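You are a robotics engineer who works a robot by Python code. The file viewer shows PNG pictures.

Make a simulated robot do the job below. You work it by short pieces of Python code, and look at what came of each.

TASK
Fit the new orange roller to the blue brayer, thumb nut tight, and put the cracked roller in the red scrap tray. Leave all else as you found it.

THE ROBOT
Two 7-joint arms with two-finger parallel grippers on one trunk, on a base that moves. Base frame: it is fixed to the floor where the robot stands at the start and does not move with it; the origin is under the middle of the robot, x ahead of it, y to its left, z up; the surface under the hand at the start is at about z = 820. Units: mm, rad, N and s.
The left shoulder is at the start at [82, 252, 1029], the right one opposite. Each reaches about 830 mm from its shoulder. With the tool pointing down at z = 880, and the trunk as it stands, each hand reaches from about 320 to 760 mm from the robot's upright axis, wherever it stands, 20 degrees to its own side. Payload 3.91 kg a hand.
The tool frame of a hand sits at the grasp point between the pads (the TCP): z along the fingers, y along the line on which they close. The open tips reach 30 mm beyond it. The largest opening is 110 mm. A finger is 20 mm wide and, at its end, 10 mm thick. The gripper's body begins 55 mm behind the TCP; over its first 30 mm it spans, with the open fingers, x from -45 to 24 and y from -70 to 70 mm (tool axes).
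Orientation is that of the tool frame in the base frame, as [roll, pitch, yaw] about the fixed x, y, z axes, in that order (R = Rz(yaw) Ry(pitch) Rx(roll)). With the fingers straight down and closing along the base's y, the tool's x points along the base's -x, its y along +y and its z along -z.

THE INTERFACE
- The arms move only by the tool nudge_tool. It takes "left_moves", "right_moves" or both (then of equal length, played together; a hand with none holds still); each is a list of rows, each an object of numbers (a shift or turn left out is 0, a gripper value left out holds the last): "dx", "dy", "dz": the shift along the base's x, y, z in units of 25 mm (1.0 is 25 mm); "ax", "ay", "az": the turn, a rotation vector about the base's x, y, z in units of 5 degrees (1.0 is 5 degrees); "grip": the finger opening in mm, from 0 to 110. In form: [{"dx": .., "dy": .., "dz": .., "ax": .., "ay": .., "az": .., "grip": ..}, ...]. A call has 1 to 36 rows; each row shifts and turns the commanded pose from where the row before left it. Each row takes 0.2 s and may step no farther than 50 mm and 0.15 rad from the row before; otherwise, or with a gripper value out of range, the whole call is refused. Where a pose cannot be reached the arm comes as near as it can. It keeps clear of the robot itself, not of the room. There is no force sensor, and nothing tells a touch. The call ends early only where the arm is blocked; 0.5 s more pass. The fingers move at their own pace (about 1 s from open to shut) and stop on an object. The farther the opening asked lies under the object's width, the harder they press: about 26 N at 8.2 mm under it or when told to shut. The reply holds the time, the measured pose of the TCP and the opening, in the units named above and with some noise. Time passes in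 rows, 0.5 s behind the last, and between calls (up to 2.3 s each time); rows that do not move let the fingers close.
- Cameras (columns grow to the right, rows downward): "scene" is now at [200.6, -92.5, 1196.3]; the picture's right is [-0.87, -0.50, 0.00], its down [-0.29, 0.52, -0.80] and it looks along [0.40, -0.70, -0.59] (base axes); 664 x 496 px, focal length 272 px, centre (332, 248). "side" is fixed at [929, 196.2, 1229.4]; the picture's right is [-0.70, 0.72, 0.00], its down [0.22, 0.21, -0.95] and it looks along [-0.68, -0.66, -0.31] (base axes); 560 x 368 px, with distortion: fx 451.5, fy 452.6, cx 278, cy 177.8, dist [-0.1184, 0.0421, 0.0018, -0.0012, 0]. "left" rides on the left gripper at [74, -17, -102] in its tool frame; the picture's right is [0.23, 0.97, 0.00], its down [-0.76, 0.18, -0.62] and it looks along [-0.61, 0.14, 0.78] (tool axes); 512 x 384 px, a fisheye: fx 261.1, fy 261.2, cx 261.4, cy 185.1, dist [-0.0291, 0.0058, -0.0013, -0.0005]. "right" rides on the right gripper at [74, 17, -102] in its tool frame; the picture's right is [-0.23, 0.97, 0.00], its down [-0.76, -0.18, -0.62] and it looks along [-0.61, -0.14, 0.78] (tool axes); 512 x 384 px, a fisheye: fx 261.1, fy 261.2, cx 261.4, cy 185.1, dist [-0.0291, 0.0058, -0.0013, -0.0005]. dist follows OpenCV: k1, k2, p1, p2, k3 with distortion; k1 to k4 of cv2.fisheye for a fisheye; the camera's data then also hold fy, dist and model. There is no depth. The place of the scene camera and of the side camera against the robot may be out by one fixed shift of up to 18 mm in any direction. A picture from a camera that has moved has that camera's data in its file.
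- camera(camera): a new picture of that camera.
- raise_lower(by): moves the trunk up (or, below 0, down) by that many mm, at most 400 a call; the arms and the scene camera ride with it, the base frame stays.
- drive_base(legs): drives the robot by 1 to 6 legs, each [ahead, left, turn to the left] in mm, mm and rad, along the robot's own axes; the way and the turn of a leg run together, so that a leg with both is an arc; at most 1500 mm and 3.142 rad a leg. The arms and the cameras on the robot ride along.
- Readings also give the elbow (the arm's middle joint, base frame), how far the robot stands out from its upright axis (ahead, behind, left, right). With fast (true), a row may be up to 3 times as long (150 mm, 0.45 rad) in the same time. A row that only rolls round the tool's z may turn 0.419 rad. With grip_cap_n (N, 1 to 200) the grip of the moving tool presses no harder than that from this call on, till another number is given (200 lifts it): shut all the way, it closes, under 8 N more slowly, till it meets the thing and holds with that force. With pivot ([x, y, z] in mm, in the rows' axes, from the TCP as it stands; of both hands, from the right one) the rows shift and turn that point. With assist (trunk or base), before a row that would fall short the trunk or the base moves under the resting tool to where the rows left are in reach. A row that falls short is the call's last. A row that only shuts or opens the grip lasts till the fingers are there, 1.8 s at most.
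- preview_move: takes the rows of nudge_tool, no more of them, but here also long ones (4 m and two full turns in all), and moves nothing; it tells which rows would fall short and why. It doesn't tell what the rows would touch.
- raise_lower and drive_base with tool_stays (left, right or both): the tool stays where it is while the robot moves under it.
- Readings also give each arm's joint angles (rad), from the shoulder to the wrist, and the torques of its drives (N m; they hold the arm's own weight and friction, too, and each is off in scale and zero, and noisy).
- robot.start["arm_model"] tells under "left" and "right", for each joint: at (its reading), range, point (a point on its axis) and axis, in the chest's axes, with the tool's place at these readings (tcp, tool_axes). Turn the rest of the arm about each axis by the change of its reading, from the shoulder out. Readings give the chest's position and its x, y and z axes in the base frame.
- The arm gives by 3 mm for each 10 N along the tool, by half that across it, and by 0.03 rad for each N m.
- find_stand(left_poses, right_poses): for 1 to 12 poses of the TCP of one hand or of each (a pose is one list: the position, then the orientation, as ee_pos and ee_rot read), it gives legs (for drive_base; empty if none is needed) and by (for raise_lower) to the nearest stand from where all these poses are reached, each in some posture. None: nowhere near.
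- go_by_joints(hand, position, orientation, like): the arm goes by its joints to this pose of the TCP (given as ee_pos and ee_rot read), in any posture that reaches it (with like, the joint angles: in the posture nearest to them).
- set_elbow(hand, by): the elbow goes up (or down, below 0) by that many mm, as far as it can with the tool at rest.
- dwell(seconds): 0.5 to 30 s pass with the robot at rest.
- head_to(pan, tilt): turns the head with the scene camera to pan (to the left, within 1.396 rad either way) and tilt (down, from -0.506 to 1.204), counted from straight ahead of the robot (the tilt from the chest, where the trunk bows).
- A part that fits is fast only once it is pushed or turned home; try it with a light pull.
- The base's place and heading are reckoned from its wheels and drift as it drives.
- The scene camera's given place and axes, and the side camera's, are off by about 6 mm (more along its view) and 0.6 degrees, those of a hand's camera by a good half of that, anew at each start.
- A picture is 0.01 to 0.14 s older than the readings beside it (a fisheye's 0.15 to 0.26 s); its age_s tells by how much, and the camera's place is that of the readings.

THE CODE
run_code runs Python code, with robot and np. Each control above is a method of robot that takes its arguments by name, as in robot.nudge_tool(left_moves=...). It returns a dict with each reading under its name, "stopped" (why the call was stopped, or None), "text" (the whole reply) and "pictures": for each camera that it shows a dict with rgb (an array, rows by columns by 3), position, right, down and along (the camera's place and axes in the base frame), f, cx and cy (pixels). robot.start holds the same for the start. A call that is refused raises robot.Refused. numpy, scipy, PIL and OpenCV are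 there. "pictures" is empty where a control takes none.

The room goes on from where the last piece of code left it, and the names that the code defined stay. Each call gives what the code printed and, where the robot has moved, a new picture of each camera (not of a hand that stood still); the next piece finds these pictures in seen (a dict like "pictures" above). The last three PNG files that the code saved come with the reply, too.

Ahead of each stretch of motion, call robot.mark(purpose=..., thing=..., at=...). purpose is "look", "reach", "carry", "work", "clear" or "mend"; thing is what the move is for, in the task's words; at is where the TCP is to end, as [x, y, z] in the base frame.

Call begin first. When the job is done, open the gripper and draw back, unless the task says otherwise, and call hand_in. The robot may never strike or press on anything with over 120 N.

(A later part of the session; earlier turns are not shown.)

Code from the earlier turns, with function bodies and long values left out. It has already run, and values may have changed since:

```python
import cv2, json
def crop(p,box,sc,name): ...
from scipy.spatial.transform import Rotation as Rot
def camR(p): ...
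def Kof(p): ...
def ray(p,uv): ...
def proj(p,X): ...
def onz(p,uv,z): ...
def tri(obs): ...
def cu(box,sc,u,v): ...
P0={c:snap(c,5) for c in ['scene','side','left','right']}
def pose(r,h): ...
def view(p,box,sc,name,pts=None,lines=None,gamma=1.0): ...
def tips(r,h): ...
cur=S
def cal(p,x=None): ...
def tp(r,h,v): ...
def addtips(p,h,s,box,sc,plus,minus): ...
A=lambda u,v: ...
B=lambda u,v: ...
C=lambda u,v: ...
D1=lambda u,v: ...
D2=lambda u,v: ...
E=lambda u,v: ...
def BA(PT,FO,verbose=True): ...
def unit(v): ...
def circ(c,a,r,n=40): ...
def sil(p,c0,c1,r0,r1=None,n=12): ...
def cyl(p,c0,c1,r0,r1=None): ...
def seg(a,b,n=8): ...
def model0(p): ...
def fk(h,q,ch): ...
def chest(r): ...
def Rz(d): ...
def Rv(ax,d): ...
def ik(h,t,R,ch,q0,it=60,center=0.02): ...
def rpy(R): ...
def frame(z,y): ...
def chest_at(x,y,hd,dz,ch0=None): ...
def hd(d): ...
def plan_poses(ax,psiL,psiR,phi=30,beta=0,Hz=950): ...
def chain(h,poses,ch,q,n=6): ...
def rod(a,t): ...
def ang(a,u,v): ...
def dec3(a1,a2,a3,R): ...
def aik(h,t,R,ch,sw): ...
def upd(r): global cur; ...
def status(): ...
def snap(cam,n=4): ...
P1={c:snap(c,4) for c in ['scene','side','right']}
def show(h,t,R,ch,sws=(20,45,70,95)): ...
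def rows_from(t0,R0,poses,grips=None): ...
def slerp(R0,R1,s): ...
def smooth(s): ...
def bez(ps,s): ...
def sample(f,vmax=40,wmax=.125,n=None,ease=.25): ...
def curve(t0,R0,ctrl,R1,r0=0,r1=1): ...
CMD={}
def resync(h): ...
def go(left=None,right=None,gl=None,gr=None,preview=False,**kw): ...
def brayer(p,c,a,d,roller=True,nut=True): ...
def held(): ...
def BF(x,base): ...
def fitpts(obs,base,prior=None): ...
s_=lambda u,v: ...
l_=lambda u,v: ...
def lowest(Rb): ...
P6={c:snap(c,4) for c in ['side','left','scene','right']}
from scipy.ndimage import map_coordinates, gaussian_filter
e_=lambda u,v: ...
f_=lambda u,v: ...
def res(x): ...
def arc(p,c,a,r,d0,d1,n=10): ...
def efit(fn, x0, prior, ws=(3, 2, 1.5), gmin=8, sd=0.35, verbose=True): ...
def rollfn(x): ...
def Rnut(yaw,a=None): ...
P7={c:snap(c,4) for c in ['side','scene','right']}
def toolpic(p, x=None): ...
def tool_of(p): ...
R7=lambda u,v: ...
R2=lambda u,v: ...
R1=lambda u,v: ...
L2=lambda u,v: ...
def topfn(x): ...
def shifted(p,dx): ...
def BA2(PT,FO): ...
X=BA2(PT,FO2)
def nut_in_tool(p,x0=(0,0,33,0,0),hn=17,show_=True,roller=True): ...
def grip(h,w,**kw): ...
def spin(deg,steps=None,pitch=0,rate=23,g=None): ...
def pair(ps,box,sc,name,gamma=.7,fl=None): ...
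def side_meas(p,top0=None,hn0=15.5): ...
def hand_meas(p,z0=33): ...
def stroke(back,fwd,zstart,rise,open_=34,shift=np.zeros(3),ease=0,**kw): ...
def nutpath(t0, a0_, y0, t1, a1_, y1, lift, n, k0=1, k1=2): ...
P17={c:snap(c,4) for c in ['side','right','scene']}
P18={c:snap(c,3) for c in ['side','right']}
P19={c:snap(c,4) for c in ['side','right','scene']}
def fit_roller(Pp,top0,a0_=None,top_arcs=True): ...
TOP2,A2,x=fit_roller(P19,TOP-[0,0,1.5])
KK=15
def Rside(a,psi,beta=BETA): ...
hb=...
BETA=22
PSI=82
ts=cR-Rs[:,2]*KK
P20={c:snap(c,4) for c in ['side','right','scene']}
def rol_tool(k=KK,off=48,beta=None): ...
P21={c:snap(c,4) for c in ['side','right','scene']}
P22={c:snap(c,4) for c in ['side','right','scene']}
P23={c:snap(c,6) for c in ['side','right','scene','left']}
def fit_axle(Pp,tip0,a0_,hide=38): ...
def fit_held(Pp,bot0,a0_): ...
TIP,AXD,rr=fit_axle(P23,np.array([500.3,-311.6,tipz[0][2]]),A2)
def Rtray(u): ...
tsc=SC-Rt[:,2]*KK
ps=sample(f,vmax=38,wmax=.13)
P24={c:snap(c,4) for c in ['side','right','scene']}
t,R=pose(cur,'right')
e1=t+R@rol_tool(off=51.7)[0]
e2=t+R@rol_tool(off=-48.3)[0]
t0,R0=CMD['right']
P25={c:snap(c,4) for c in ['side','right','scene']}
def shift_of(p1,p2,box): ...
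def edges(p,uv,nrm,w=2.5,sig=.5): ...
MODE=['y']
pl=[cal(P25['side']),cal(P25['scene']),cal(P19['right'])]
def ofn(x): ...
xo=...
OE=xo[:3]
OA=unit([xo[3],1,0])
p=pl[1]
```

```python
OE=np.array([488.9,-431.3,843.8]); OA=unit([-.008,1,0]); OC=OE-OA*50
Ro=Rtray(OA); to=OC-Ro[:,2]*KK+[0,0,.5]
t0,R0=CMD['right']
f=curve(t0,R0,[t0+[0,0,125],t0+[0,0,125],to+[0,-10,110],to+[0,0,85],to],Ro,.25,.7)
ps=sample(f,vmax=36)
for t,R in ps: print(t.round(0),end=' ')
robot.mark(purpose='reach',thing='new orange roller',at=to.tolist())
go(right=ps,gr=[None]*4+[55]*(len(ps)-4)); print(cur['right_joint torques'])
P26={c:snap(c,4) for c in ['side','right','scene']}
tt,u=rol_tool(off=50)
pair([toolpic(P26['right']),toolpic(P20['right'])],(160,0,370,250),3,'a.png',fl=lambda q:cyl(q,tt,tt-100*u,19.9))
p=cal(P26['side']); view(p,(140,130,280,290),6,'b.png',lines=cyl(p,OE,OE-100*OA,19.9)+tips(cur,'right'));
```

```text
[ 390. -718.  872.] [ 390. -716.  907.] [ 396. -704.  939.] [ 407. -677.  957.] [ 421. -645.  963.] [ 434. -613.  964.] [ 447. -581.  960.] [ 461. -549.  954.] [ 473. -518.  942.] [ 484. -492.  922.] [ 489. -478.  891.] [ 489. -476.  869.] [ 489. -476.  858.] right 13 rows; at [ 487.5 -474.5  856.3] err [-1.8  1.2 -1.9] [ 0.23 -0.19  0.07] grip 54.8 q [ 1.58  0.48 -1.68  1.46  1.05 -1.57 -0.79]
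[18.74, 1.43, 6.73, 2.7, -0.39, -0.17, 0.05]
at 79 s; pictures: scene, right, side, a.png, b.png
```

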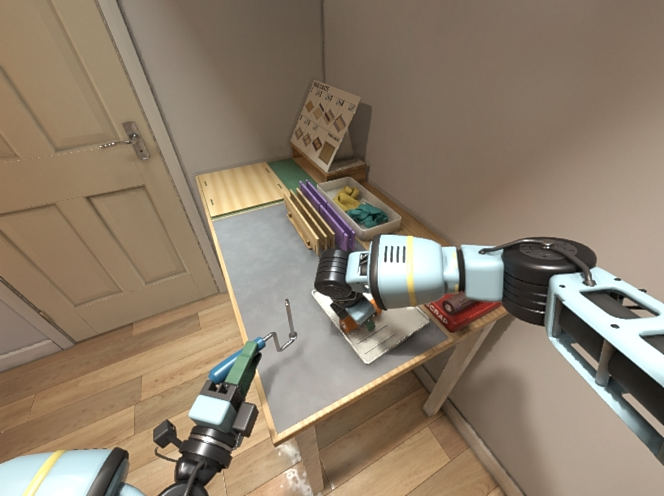

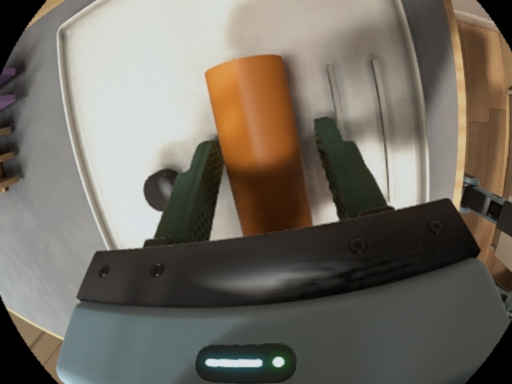

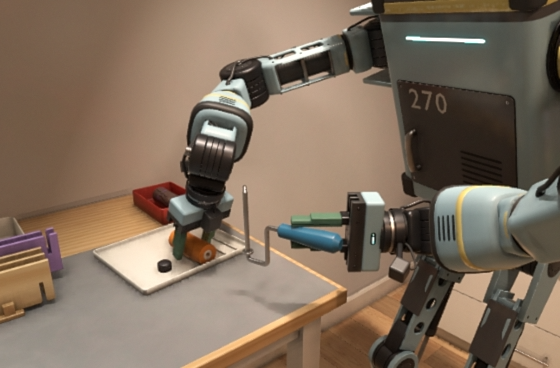

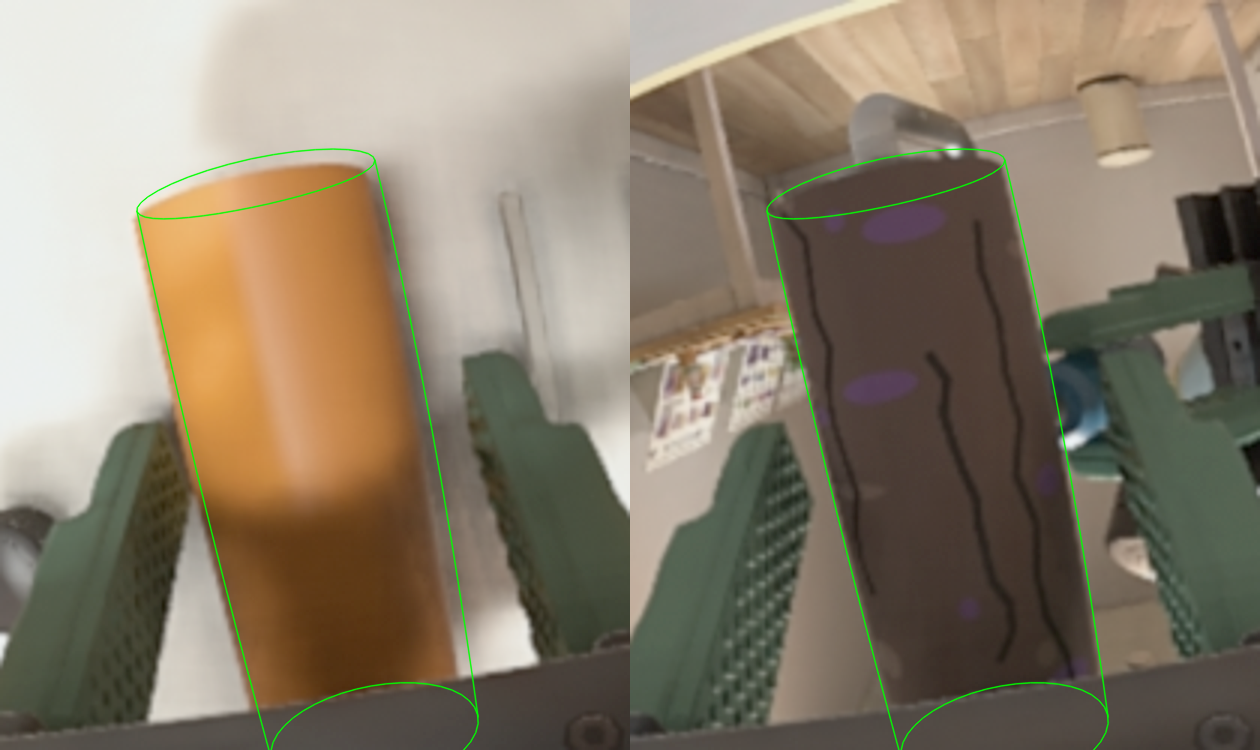

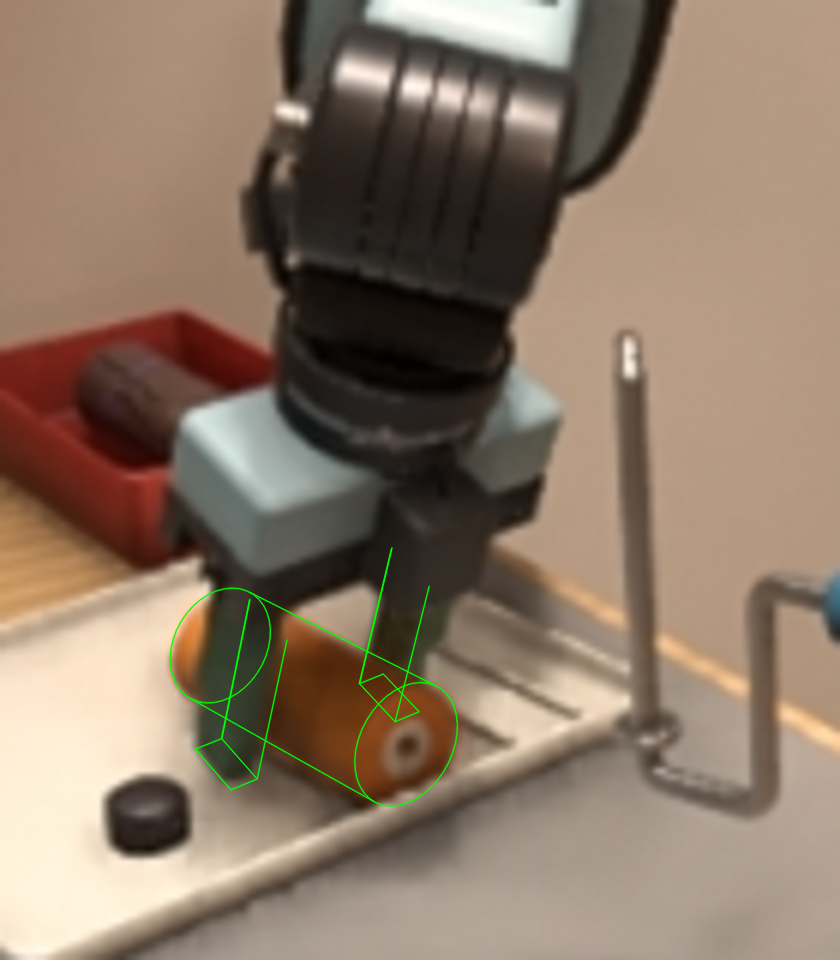

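```python
t0,R0=CMD['right']; t1=t0+[2.0,0,1.0]
go(right=[(t1,R0),(t1,R0)],gr=[None,0])
P27={c:snap(c,3) for c in ['right']}
TIP,AXD,rr=fit_axle(P25,TIP,AXD); print(TIP,AXD)
Rs=Rside(AXD,PSI,BETA); botT=rol_tool(off=-48.3)[0]
tins=TIP+AXD*13-Rs@botT; print(tins,ts+A2*122)
t0,R0=CMD['right']
f=curve(t0,R0,[t0+[0,-5,90],t0+[0,-5,190],tins+[0,-70,40],tins+AXD*35,tins],Rs,.1,.8)
ps=sample(f,vmax=32,wmax=.13)
axp=seg(TIP,TIP-125*AXD,20)
wr=np.array([[0,0,-190.]])
for t,R in ps:
    rp=np.array([t+R@rol_tool(off=o)[0] for o in np.linspace(-50,50,11)]); 
    print(t.round(0),'bot',rp[0].round(0),'top',rp[-1].round(0),'roller-axle',np.linalg.norm(rp[:,None]-axp,axis=2).min().round(0),'hand-axle',np.linalg.norm((hb@R.T+t)[:,None]-axp,axis=2).min().round(0),'wrist',np.linalg.norm((wr@R.T+t)-axp,axis=1).min().round(0))
go(right=ps,preview=True)
pair([toolpic(P27['right']),toolpic(P22['right'])],(160,0,370,250),3,'a.png',fl=lambda q:cyl(q,tt,tt-100*u,19.9))
```

```text
right 2 rows; at [ 490.4 -477.   858.7] err [-0.9 -1.3 -0.5] [ 0.23 -0.19  0.07] grip 39.5 q [ 1.58  0.48 -1.68  1.45  1.05 -1.57 -0.8 ]
24:-0.01/0.44 23:0.00/0.09 20:-0.00/0.10 20:-0.00/0.10
sd [0.399 0.356 0.006 0.005 0.107 0.111]
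[ 498.648 -310.619 1012.128] [ 0.011 -0.007  1.   ]
[ 497.423 -324.874 1078.963] [ 499.624 -326.129 1076.929]
[ 491. -476.  874.] bot [ 492. -532.  860.] top [ 491. -432.  860.] roller-axle 125.0 hand-axle 101.0 wrist 102.0
[ 491. -477.  905.] bot [ 492. -533.  891.] top [ 491. -433.  891.] roller-axle 123.0 hand-axle 101.0 wrist 118.0
[ 491. -476.  930.] bot [ 491. -529.  909.] top [ 492. -430.  921.] roller-axle 120.0 hand-axle 110.0 wrist 154.0
[ 492. -473.  954.] bot [ 491. -524.  927.] top [ 492. -427.  951.] roller-axle 117.0 hand-axle 125.0 wrist 188.0
[ 492. -468.  977.] bot [ 491. -515.  944.] top [ 493. -422.  981.] roller-axle 111.0 hand-axle 129.0 wrist 219.0
[ 492. -461. 1000.] bot [ 492. -504.  961.] top [ 494. -415. 1008.] roller-axle 105.0 hand-axle 137.0 wrist 246.0
[ 493. -452. 1020.] bot [ 492. -490.  977.] top [ 495. -408. 1035.] roller-axle 100.0 hand-axle 131.0 wrist 268.0
[ 494. -441. 1039.] bot [ 493. -473.  991.] top [ 496. -399. 1059.] roller-axle 100.0 hand-axle 117.0 wrist 284.0
[ 494. -429. 1056.] bot [ 493. -455. 1004.] top [ 497. -389. 1080.] roller-axle 104.0 hand-axle 105.0 wrist 295.0
[ 495. -415. 1070.] bot [ 494. -434. 1016.] top [ 497. -379. 1099.] roller-axle 105.0 hand-axle 95.0 wrist 301.0
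[ 495. -401. 1081.] bot [ 495. -413. 1025.] top [ 498. -369. 1115.] roller-axle 98.0 hand-axle 89.0 wrist 302.0
[ 496. -386. 1090.] bot [ 496. -392. 1033.] top [ 499. -358. 1127.] roller-axle 83.0 hand-axle 86.0 wrist 298.0
[ 497. -372. 1096.] bot [ 497. -370. 1039.] top [ 499. -349. 1136.] roller-axle 65.0 hand-axle 81.0 wrist 290.0
[ 497. -358. 1099.] bot [ 498. -350. 1042.] top [ 500. -340. 1142.] roller-axle 49.0 hand-axle 79.0 wrist 278.0
[ 497. -343. 1098.] bot [ 499. -329. 1043.] top [ 500. -329. 1143.] roller-axle 36.0 hand-axle 77.0 wrist 261.0
[ 497. -327. 1088.] bot [ 499. -313. 1032.] top [ 500. -314. 1132.] roller-axle 20.0 hand-axle 70.0 wrist 242.0
[ 497. -325. 1079.] bot [ 499. -311. 1023.] top [ 500. -311. 1123.] roller-axle 11.0 hand-axle 63.0 wrist 235.0
every row is in reach
at 80 s; pictures: scene, right, side, a.png
```

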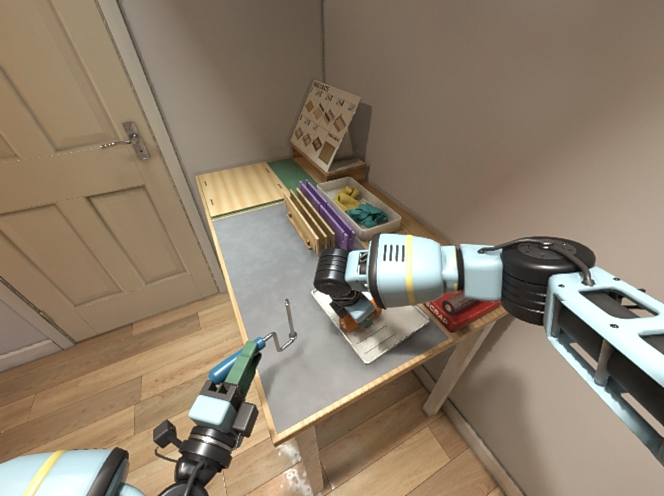

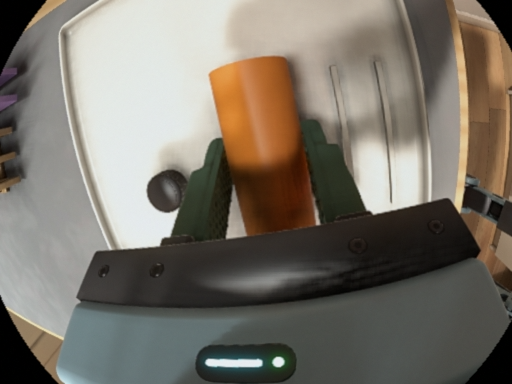

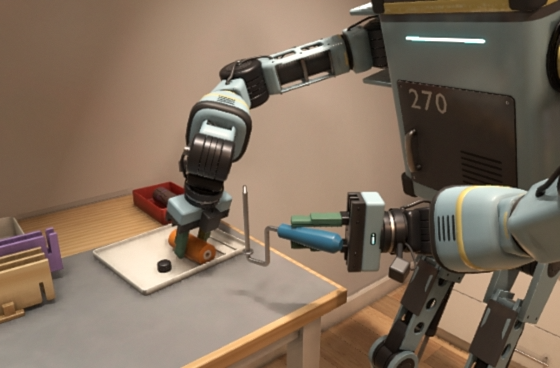

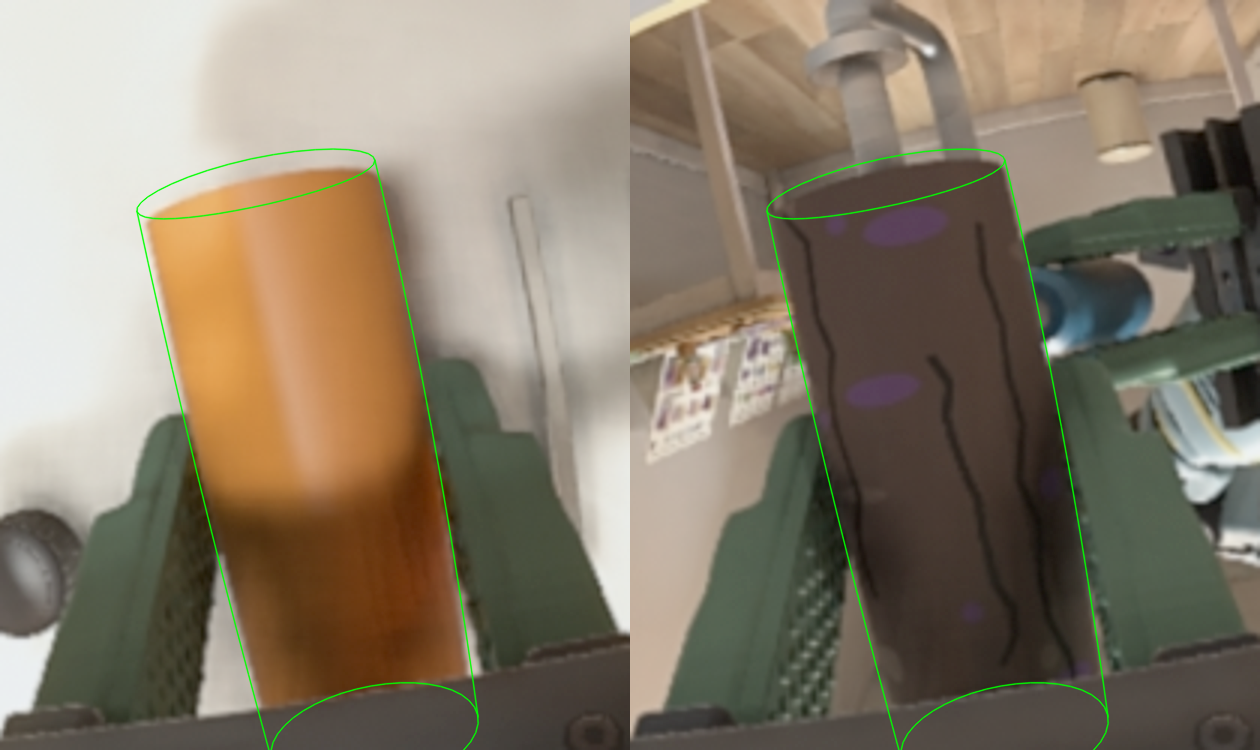

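```python
TIP=np.array([499.4,-311.1,1011.]); AXD=unit([.018,-.009,1]); Rs=Rside(AXD,PSI,BETA); botT=rol_tool(off=-47.5)[0]
tins=TIP+AXD*13-Rs@botT
f=curve(t0,R0,[t0+[0,-5,90],t0+[0,-5,190],tins+[0,-70,40],tins+AXD*35,tins],Rs,.1,.8)
ps=sample(f,vmax=30,wmax=.125)
robot.mark(purpose='carry',thing='new orange roller',at=tins.tolist())
go(right=ps); print(cur['right_joint torques'],cur['left_joint torques'])
P28={c:snap(c,8) for c in ['side','right','scene']}
pair([P28['right'],P23['right']],(190,0,310,110),6,'a.png',gamma=.7); pair([P28['side'],P23['side']],(210,100,290,280),6,'b.png',gamma=.8); pair([P28['scene'],P23['scene']],(250,230,320,360),8,'c.png',gamma=.8);
```

```text
right 17 rows; at [ 498.1 -326.  1076.5] err [-0.6 -0.5 -0.5] [-0.27  0.05 -0.15] grip 39.5 q [ 1.33  0.63 -0.98  1.59  2.13 -1.11 -1.04]
[18.46, 2.76, 7.72, 4.91, 0.77, 0.52, 0.07] [13.73, -0.57, 6.04, 3.94, -0.8, -0.67, 0.13]
at 84 s; pictures: scene, right, side, a.png, b.png, c.png
```

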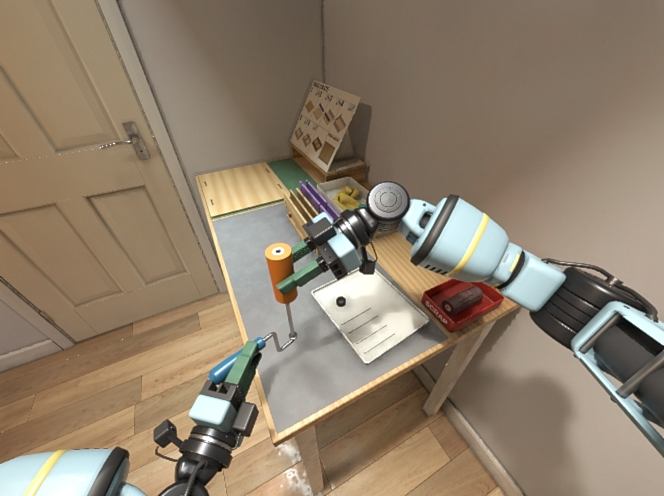

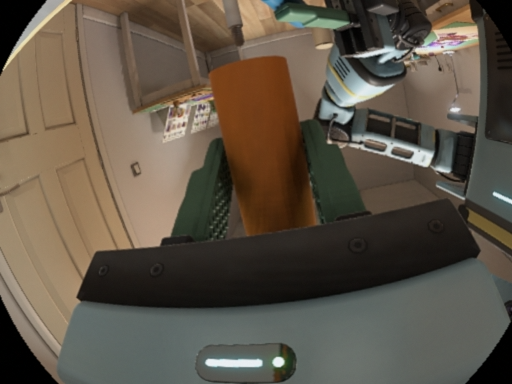

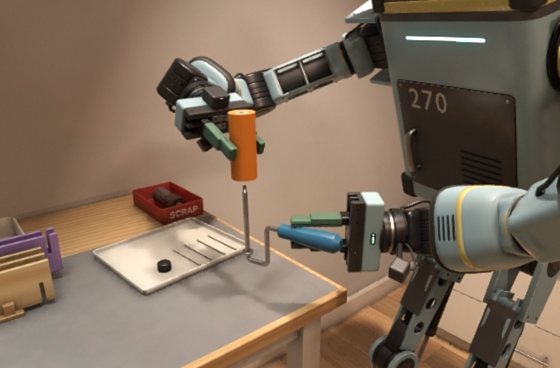

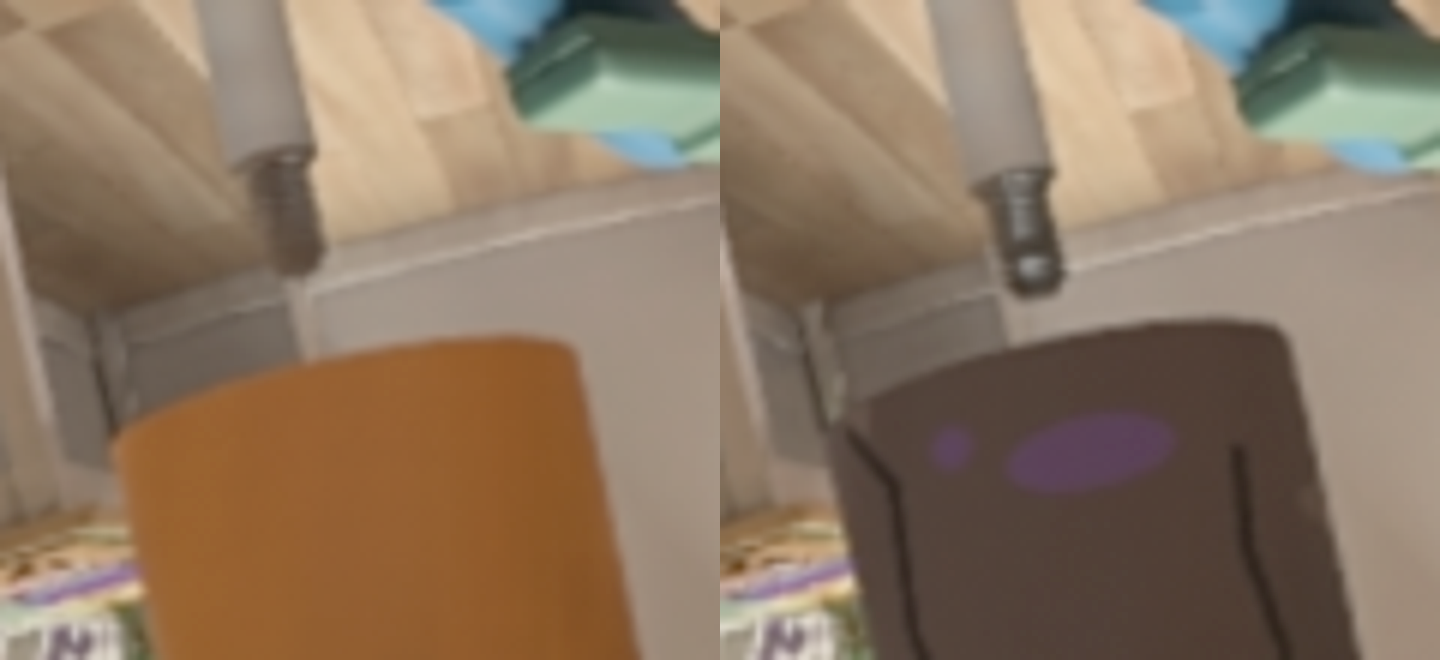

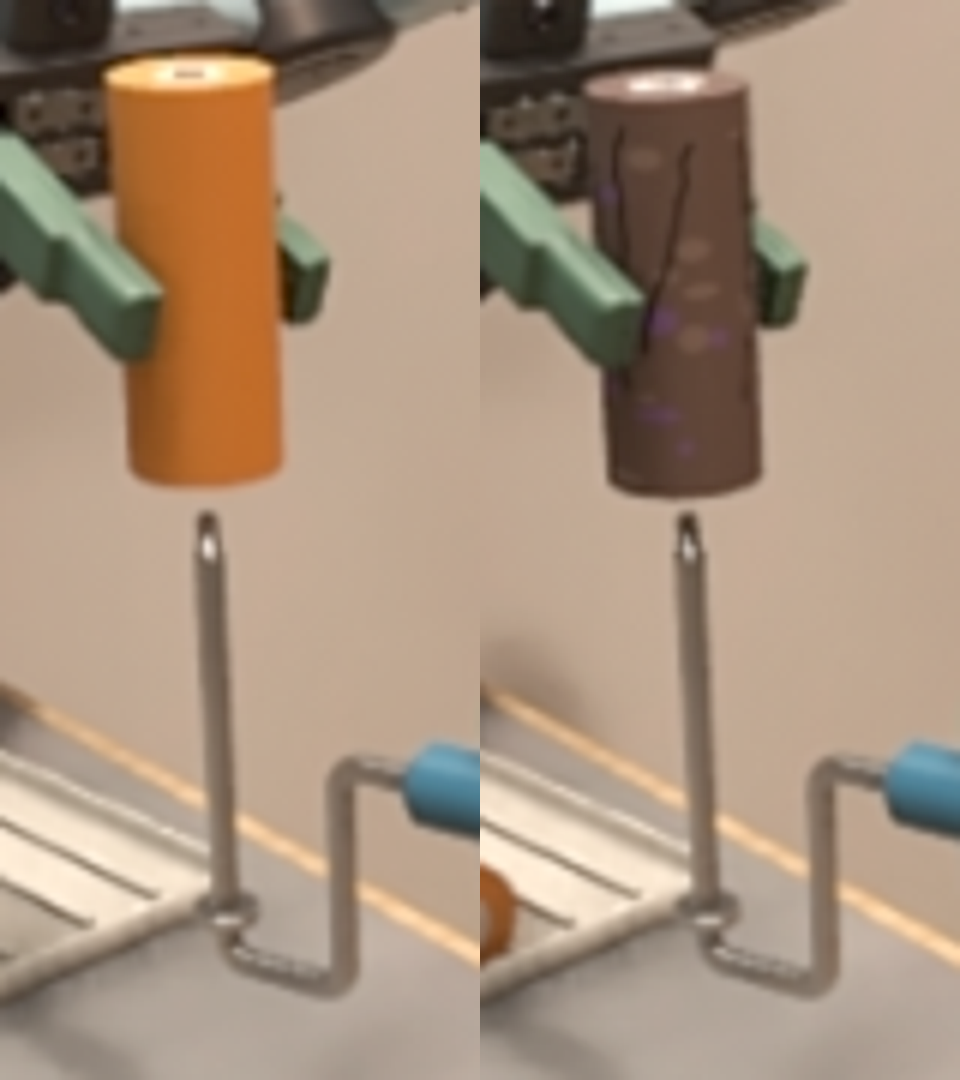

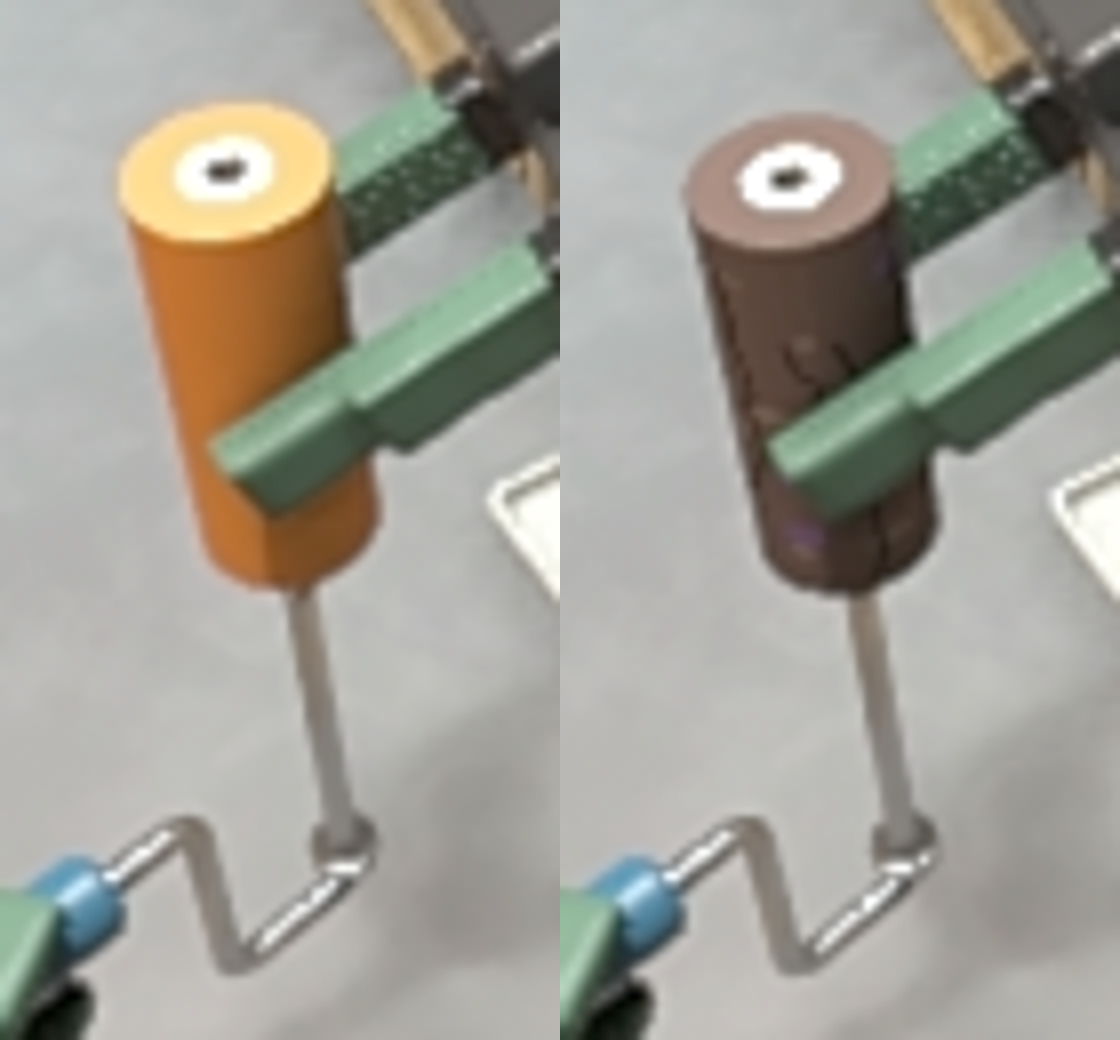

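```python
def lateral(p):
    q=toolpic(p); b0,u=rol_tool(off=-48); ey=np.array([0,1.,0])
    x=efit(lambda x:[(q,L) for L in sil(q,b0+ey*x[0]+2*u,b0+ey*(x[0]+x[1]*30)+32*u,x[2],n=14)],[0,0,19.8],lambda x:[x[1]/.01],verbose=False,gmin=4)
    y=efit(lambda y:[(q,L) for L in sil(q,b0+ey*y[0]-26*u,b0+ey*y[0]-36*u,y[1],n=10)],[0,3.6],lambda y:[],verbose=False,gmin=4)
    return x,y,'axle minus roller (tool y)',y[0]-x[0]
for mode in ['y','rgb']:
    MODE[0]=mode
    for P_,dz in((P23,8),(P28,11)):
        T_,A_,rr=fit_axle(P_,TIP,AXD); b,a,r2=fit_held(P_,TIP+AXD*dz,AXD)
        print(mode,'axle',T_,A_,'roller',b,a,r2,'\n   MISS',(b+a*(T_[2]-b[2])/a[2]-T_),lateral(P_['right']))
```

```text
24:-0.00/0.15 24:0.00/0.11 20:0.00/0.13 20:-0.00/0.10
sd [0.374 0.357 0.006 0.005 0.086 0.112]
10:0.06/0.09 10:0.10/0.10 10:0.14/0.14 10:-0.07/0.65 4:-0.04/0.09 3:0.10/0.45 5:0.03/0.05 5:0.07/0.06 7:-0.18/0.13 7:-0.22/0.09 24:0.18/0.31
sd [0.179 0.145 0.207 0.003 0.003 0.117 0.115 0.32 ]
y axle [ 499.589 -311.195 1011.   ] [ 0.021 -0.01   1.   ] roller [ 499.826 -311.616 1019.897] [ 0.017 -0.01   1.   ] [19.916 19.552 99.961] 
   MISS [ 0.087 -0.33   0.   ] (array([ 0.112,  0.004, 19.465]), array([0.348, 3.81 ]), 'axle minus roller (tool y)', np.float64(0.23578642372080102))
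24:0.00/0.17 24:0.00/0.10 20:0.00/0.12 20:-0.00/0.11
sd [0.375 0.358 0.006 0.005 0.087 0.112]
10:0.02/0.12 10:0.19/0.15 10:0.14/0.16 10:0.19/0.11 4:0.19/0.06 4:0.08/0.10 5:-0.04/0.06 5:0.14/0.05 7:-0.23/0.14 7:-0.22/0.08 24:0.27/0.28
sd [0.188 0.153 0.21  0.003 0.003 0.114 0.123 0.259]
y axle [ 499.678 -311.256 1011.   ] [ 0.02 -0.01  1.  ] roller [ 498.915 -312.101 1022.598] [ 0.025 -0.001  1.   ] [19.844 19.501 99.703] 
   MISS [-1.054 -0.837  0.   ] (array([ 0.467, -0.005, 19.378]), array([-0.703,  3.784]), 'axle minus roller (tool y)', np.float64(-1.1697144296146411))
24:-0.00/0.15 24:0.00/0.11 20:0.00/0.12 20:0.00/0.10
sd [0.372 0.355 0.006 0.005 0.086 0.112]
10:0.06/0.09 10:0.10/0.10 10:0.14/0.14 10:-0.08/0.63 4:-0.05/0.08 3:0.08/0.45 5:0.02/0.05 5:0.07/0.06 7:-0.17/0.16 7:-0.22/0.09 24:0.18/0.31
sd [0.18  0.146 0.208 0.003 0.003 0.117 0.115 0.313]
rgb axle [ 499.603 -311.197 1011.   ] [ 0.021 -0.01   1.   ] roller [ 499.836 -311.616 1019.896] [ 0.017 -0.01   1.   ] [19.906 19.557 99.966] 
   MISS [ 0.085 -0.329  0.   ] (array([ 0.105,  0.004, 19.459]), array([0.33 , 3.834]), 'axle minus roller (tool y)', np.float64(0.2253944164046719))
24:0.00/0.17 24:0.00/0.10 20:0.00/0.12 20:0.00/0.11
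sd [0.373 0.357 0.006 0.005 0.087 0.112]
10:0.02/0.10 10:0.20/0.15 10:0.14/0.13 10:0.18/0.11 4:0.20/0.10 4:0.06/0.10 5:-0.05/0.10 5:0.14/0.05 7:-0.23/0.15 7:-0.24/0.08 24:0.28/0.27
sd [0.189 0.155 0.206 0.003 0.003 0.114 0.124 0.254]
rgb axle [ 499.666 -311.254 1011.   ] [ 0.02 -0.01  1.  ] roller [ 498.937 -312.104 1022.622] [ 0.025 -0.001  1.   ] [19.823 19.531 99.704] 
   MISS [-1.018 -0.844  0.   ] (array([ 0.478, -0.004, 19.357]), array([-0.712,  3.794]), 'axle minus roller (tool y)', np.float64(-1.1909239381097545))
at 84 s; pictures: none, as the robot has not moved
```

```python
TIP,AXD=T_,A_
t0,R0=CMD['right']; dR=Rot.from_rotvec(np.cross(a,AXD)*.8).as_matrix(); bc=t0+R0@botT
R1=dR@R0; t1=bc+np.array([1.1,.8,0])-AXD*8-R1@botT
go(right=[((t0+t1)/2+[.5,.4,0],R1),(t1,R1)])
P29={c:snap(c,8) for c in ['side','right','scene']}
def miss(P_,dz):
    T_,A_,rr=fit_axle(P_,TIP,AXD,hide=max(20,27+11-dz-8)); b,a,r2=fit_held(P_,TIP+AXD*dz,AXD)
    print('axle',T_,A_,'roller',b,a,r2,'\n   MISS',(b+a*(T_[2]-b[2])/a[2]-T_),lateral(P_['right']))
miss(P29,4)
pair([P29['right'],P28['right']],(190,0,310,110),6,'a.png',gamma=.7)
```

```text
right 2 rows; at [ 497.8 -324.5 1068.4] err [-1.6  0.5 -0.5] [-0.22 -0.01 -0.33] grip 39.5 q [ 1.31  0.63 -0.97  1.59  2.12 -1.1  -1.06]
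24:-0.00/0.16 24:0.00/0.10 20:0.00/0.12 20:-0.00/0.10
sd [0.322 0.284 0.005 0.004 0.086 0.111]
10:0.07/0.13 10:0.17/0.12 9:0.17/0.11 10:0.12/0.17 4:0.06/0.06 4:0.07/0.11 5:-0.12/0.15 5:0.18/0.06 7:-0.21/0.20 7:-0.32/0.08 24:0.27/0.21
sd [0.192 0.163 0.227 0.003 0.003 0.11  0.128 0.272]
axle [ 499.628 -311.122 1011.   ] [ 0.02  -0.009  1.   ] roller [ 499.235 -311.338 1013.652] [ 0.021 -0.008  1.   ] [19.757 19.581 99.764] 
   MISS [-0.45  -0.195  0.   ] (array([ 0.511, -0.006, 19.318]), array([0.254, 3.889]), 'axle minus roller (tool y)', np.float64(-0.2571926260367213))
at 84 s; pictures: scene, right, side, a.png
```

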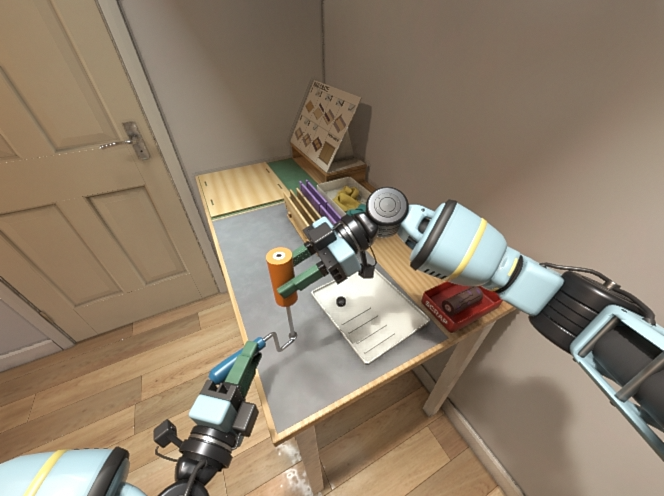

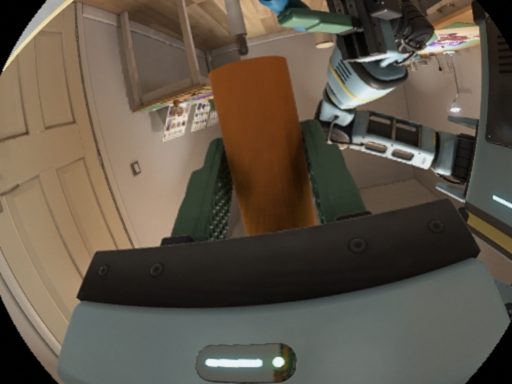

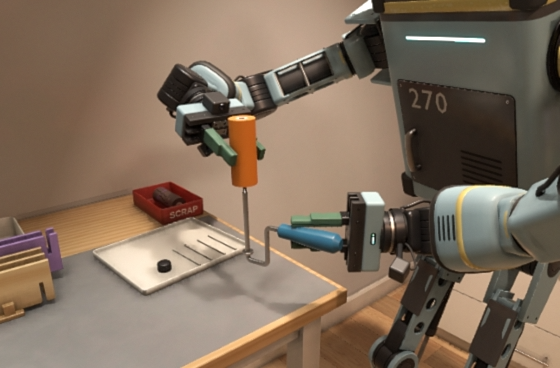

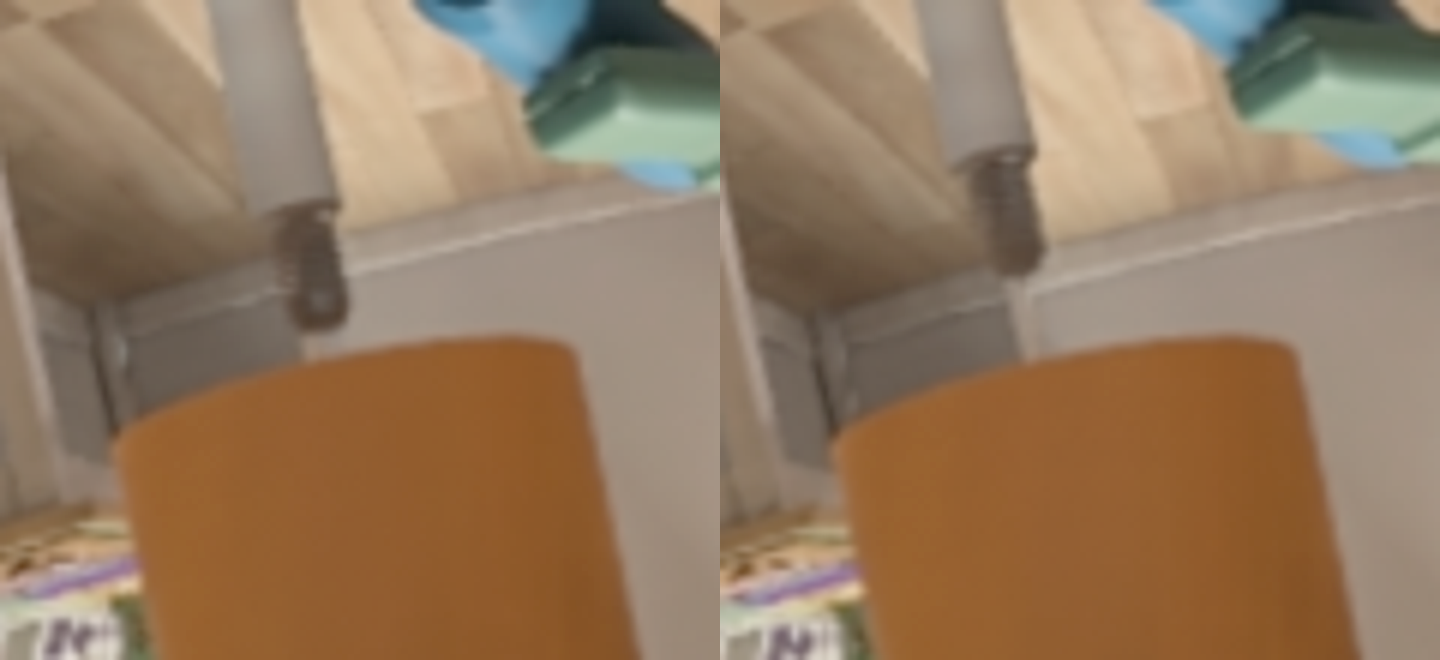

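```python
FB=(252,240,278,272)
def frame_shift(ref): 
    p=snap('side',3); return shift_of(ref['side'],p,FB),p
robot.mark(purpose='work',thing='new orange roller',at=(t1-AXD*114).tolist())
tI,RI=CMD['right']; tI=tI+[.35,.15,0]
for steps in[(3,7,11),(14,17.5,21)]:
    go(right=[(tI-AXD*s,RI) for s in steps]); sh,p=frame_shift(P29); print(sh,cur['right_joint torques'],cur['left_joint torques'])
    if sh is None or sh[1]>.6: break
P30={c:snap(c,4) for c in ['side','right','scene']}
pair([P30['right'],P29['right']],(190,0,310,110),6,'a.png',gamma=.7); pair([P30['side'],P29['side']],(210,100,350,280),5,'b.png',gamma=.8)
```

```text
right 3 rows; at [ 499.2 -324.2 1057.4] err [-0.3  0.5 -0.5] [-0.33 -0.01 -0.21] grip 39.5 q [ 1.3   0.62 -0.97  1.57  2.12 -1.1  -1.08]
[0.02 0.02] [18.26, 1.98, 7.85, 4.94, 0.86, 0.5, 0.04] [13.56, -0.1, 6.06, 4.51, -0.87, -0.66, 0.1]
right 3 rows; at [ 498.1 -326.6 1047.7] err [-1.2 -2.  -0.2] [-0.33 -0.01 -0.21] grip 39.5 q [ 1.27  0.62 -0.97  1.57  2.11 -1.1  -1.1 ]
[0.02 0.01] [18.85, 2.05, 7.84, 4.57, 0.87, 0.49, 0.03] [13.29, -0.02, 6.08, 4.02, -0.82, -0.75, 0.04]
at 86 s; pictures: scene, right, side, a.png, b.png
```

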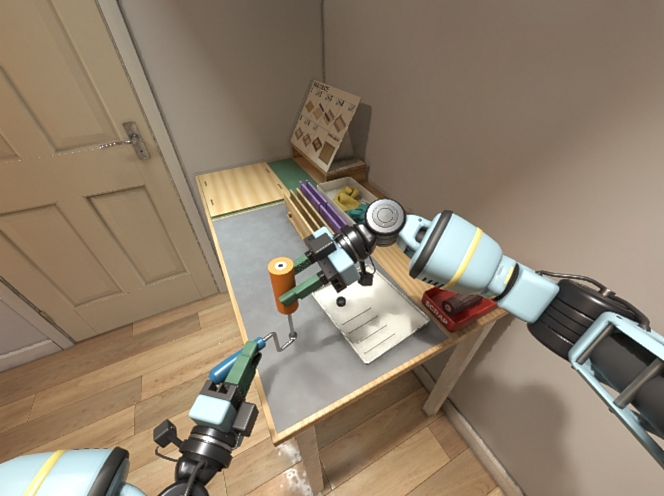

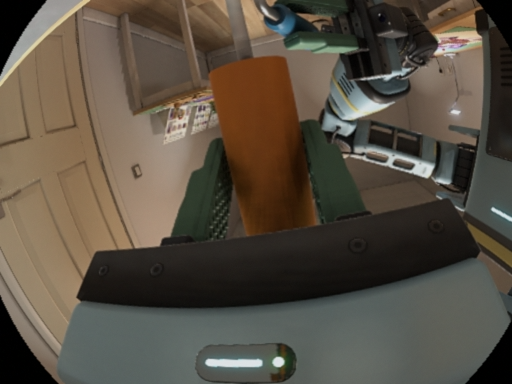

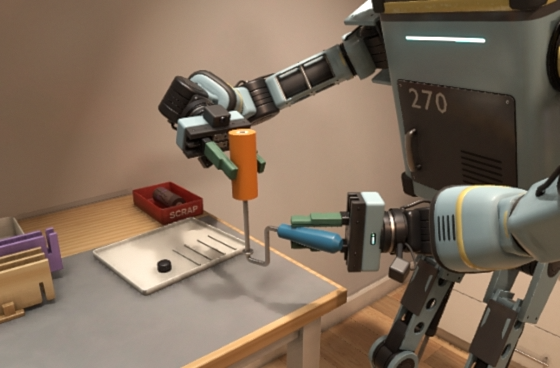

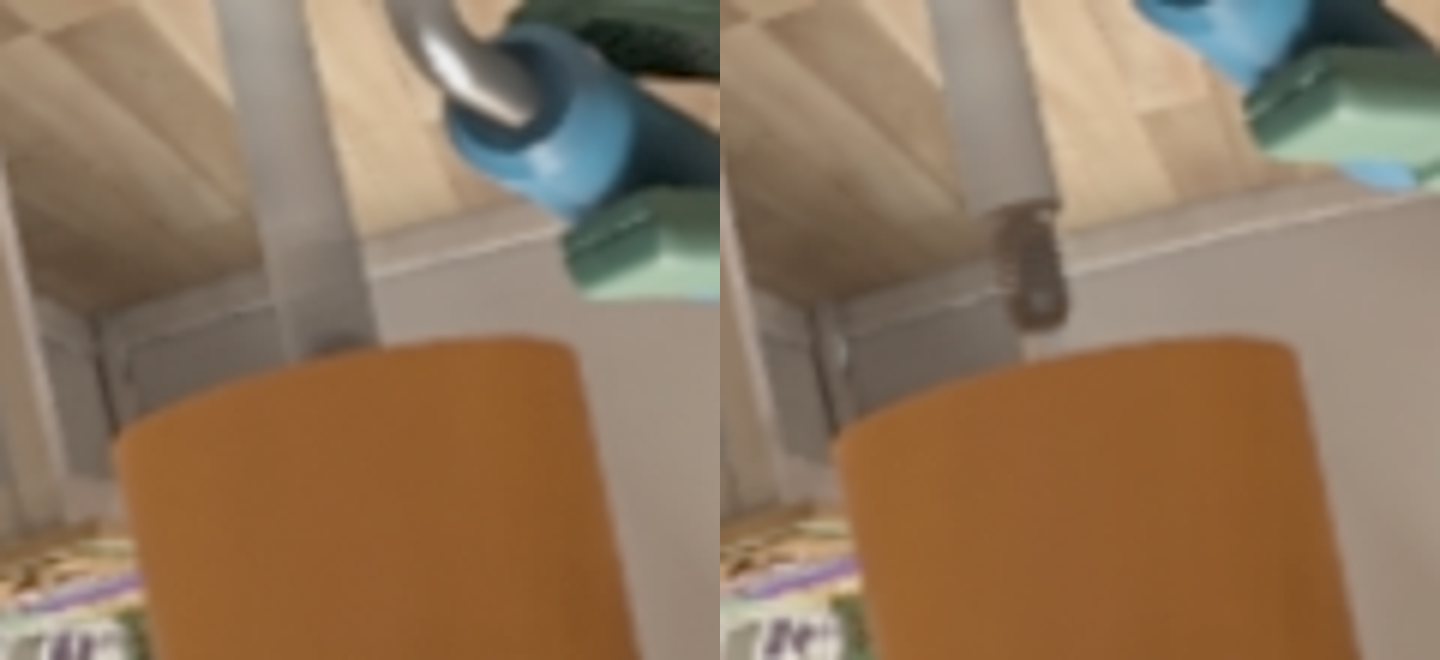

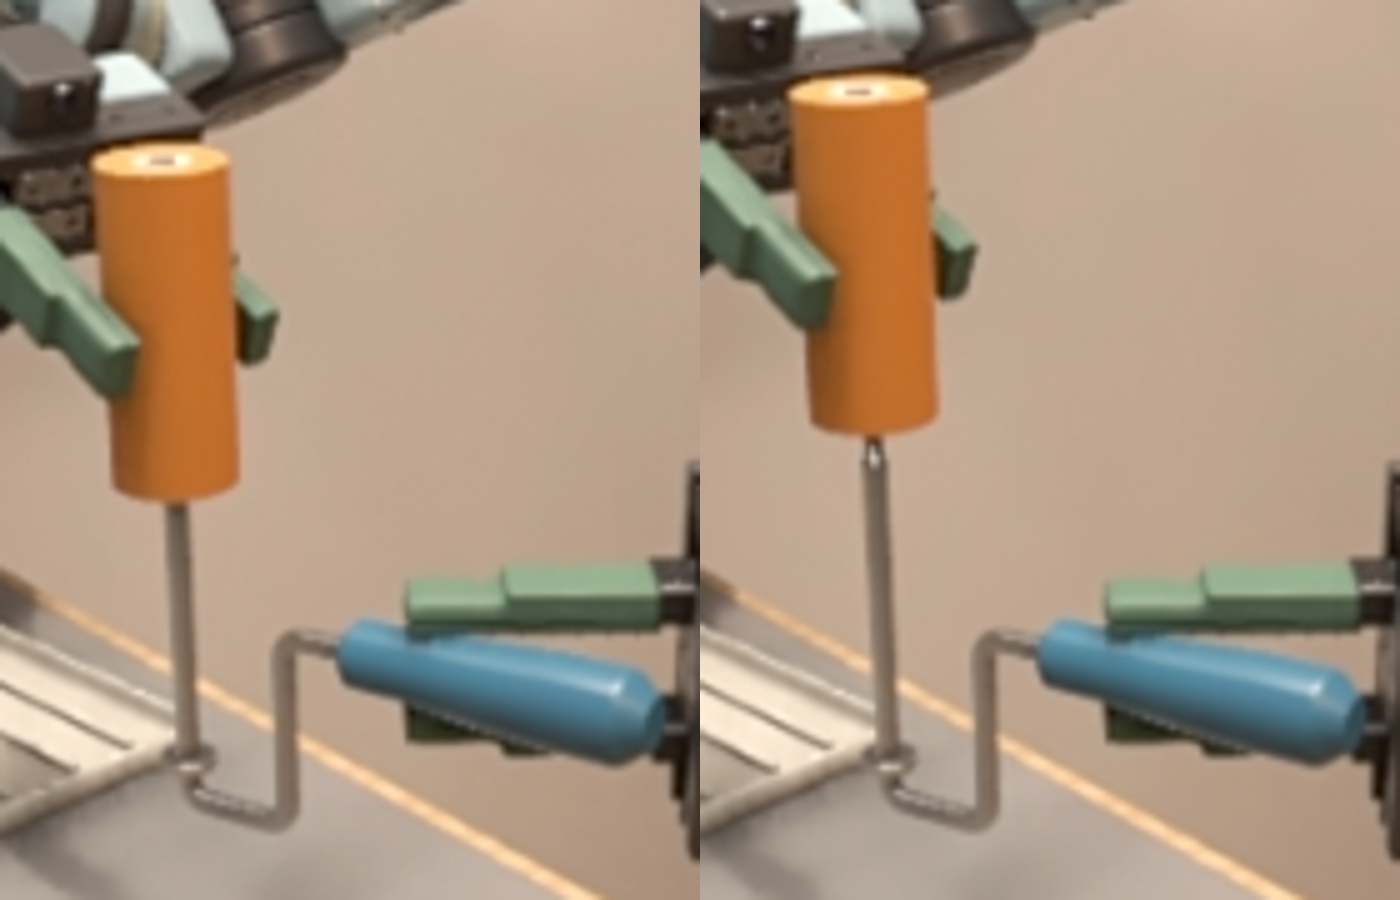

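```python
go(right=[(tI-AXD*s,RI) for s in(30,45,62,79,95,106,112,115.5)]); sh,p=frame_shift(P29); print(sh,cur['right_joint torques'],cur['left_joint torques'])
P31={c:snap(c,4) for c in ['side','right','scene']}
pair([P31['right'],P21['right']],(190,0,310,110),6,'a.png',gamma=.7); pair([P31['side'],P21['side']],(210,160,350,280),5,'b.png',gamma=.8)
```

```text
right 8 rows; at [ 497.9 -324.7  952.2] err [ 0.5 -1.  -1.2] [-0.33 -0.01 -0.21] grip 39.5 q [ 1.14  0.57 -1.    1.44  2.1  -1.08 -1.31]
[0.23 0.19] [17.58, 2.04, 7.02, 5.51, 0.86, 0.22, 0.04] [13.95, -0.26, 6.04, 4.23, -0.88, -0.77, 0.06]
at 88 s; pictures: scene, right, side, a.png, b.png
```

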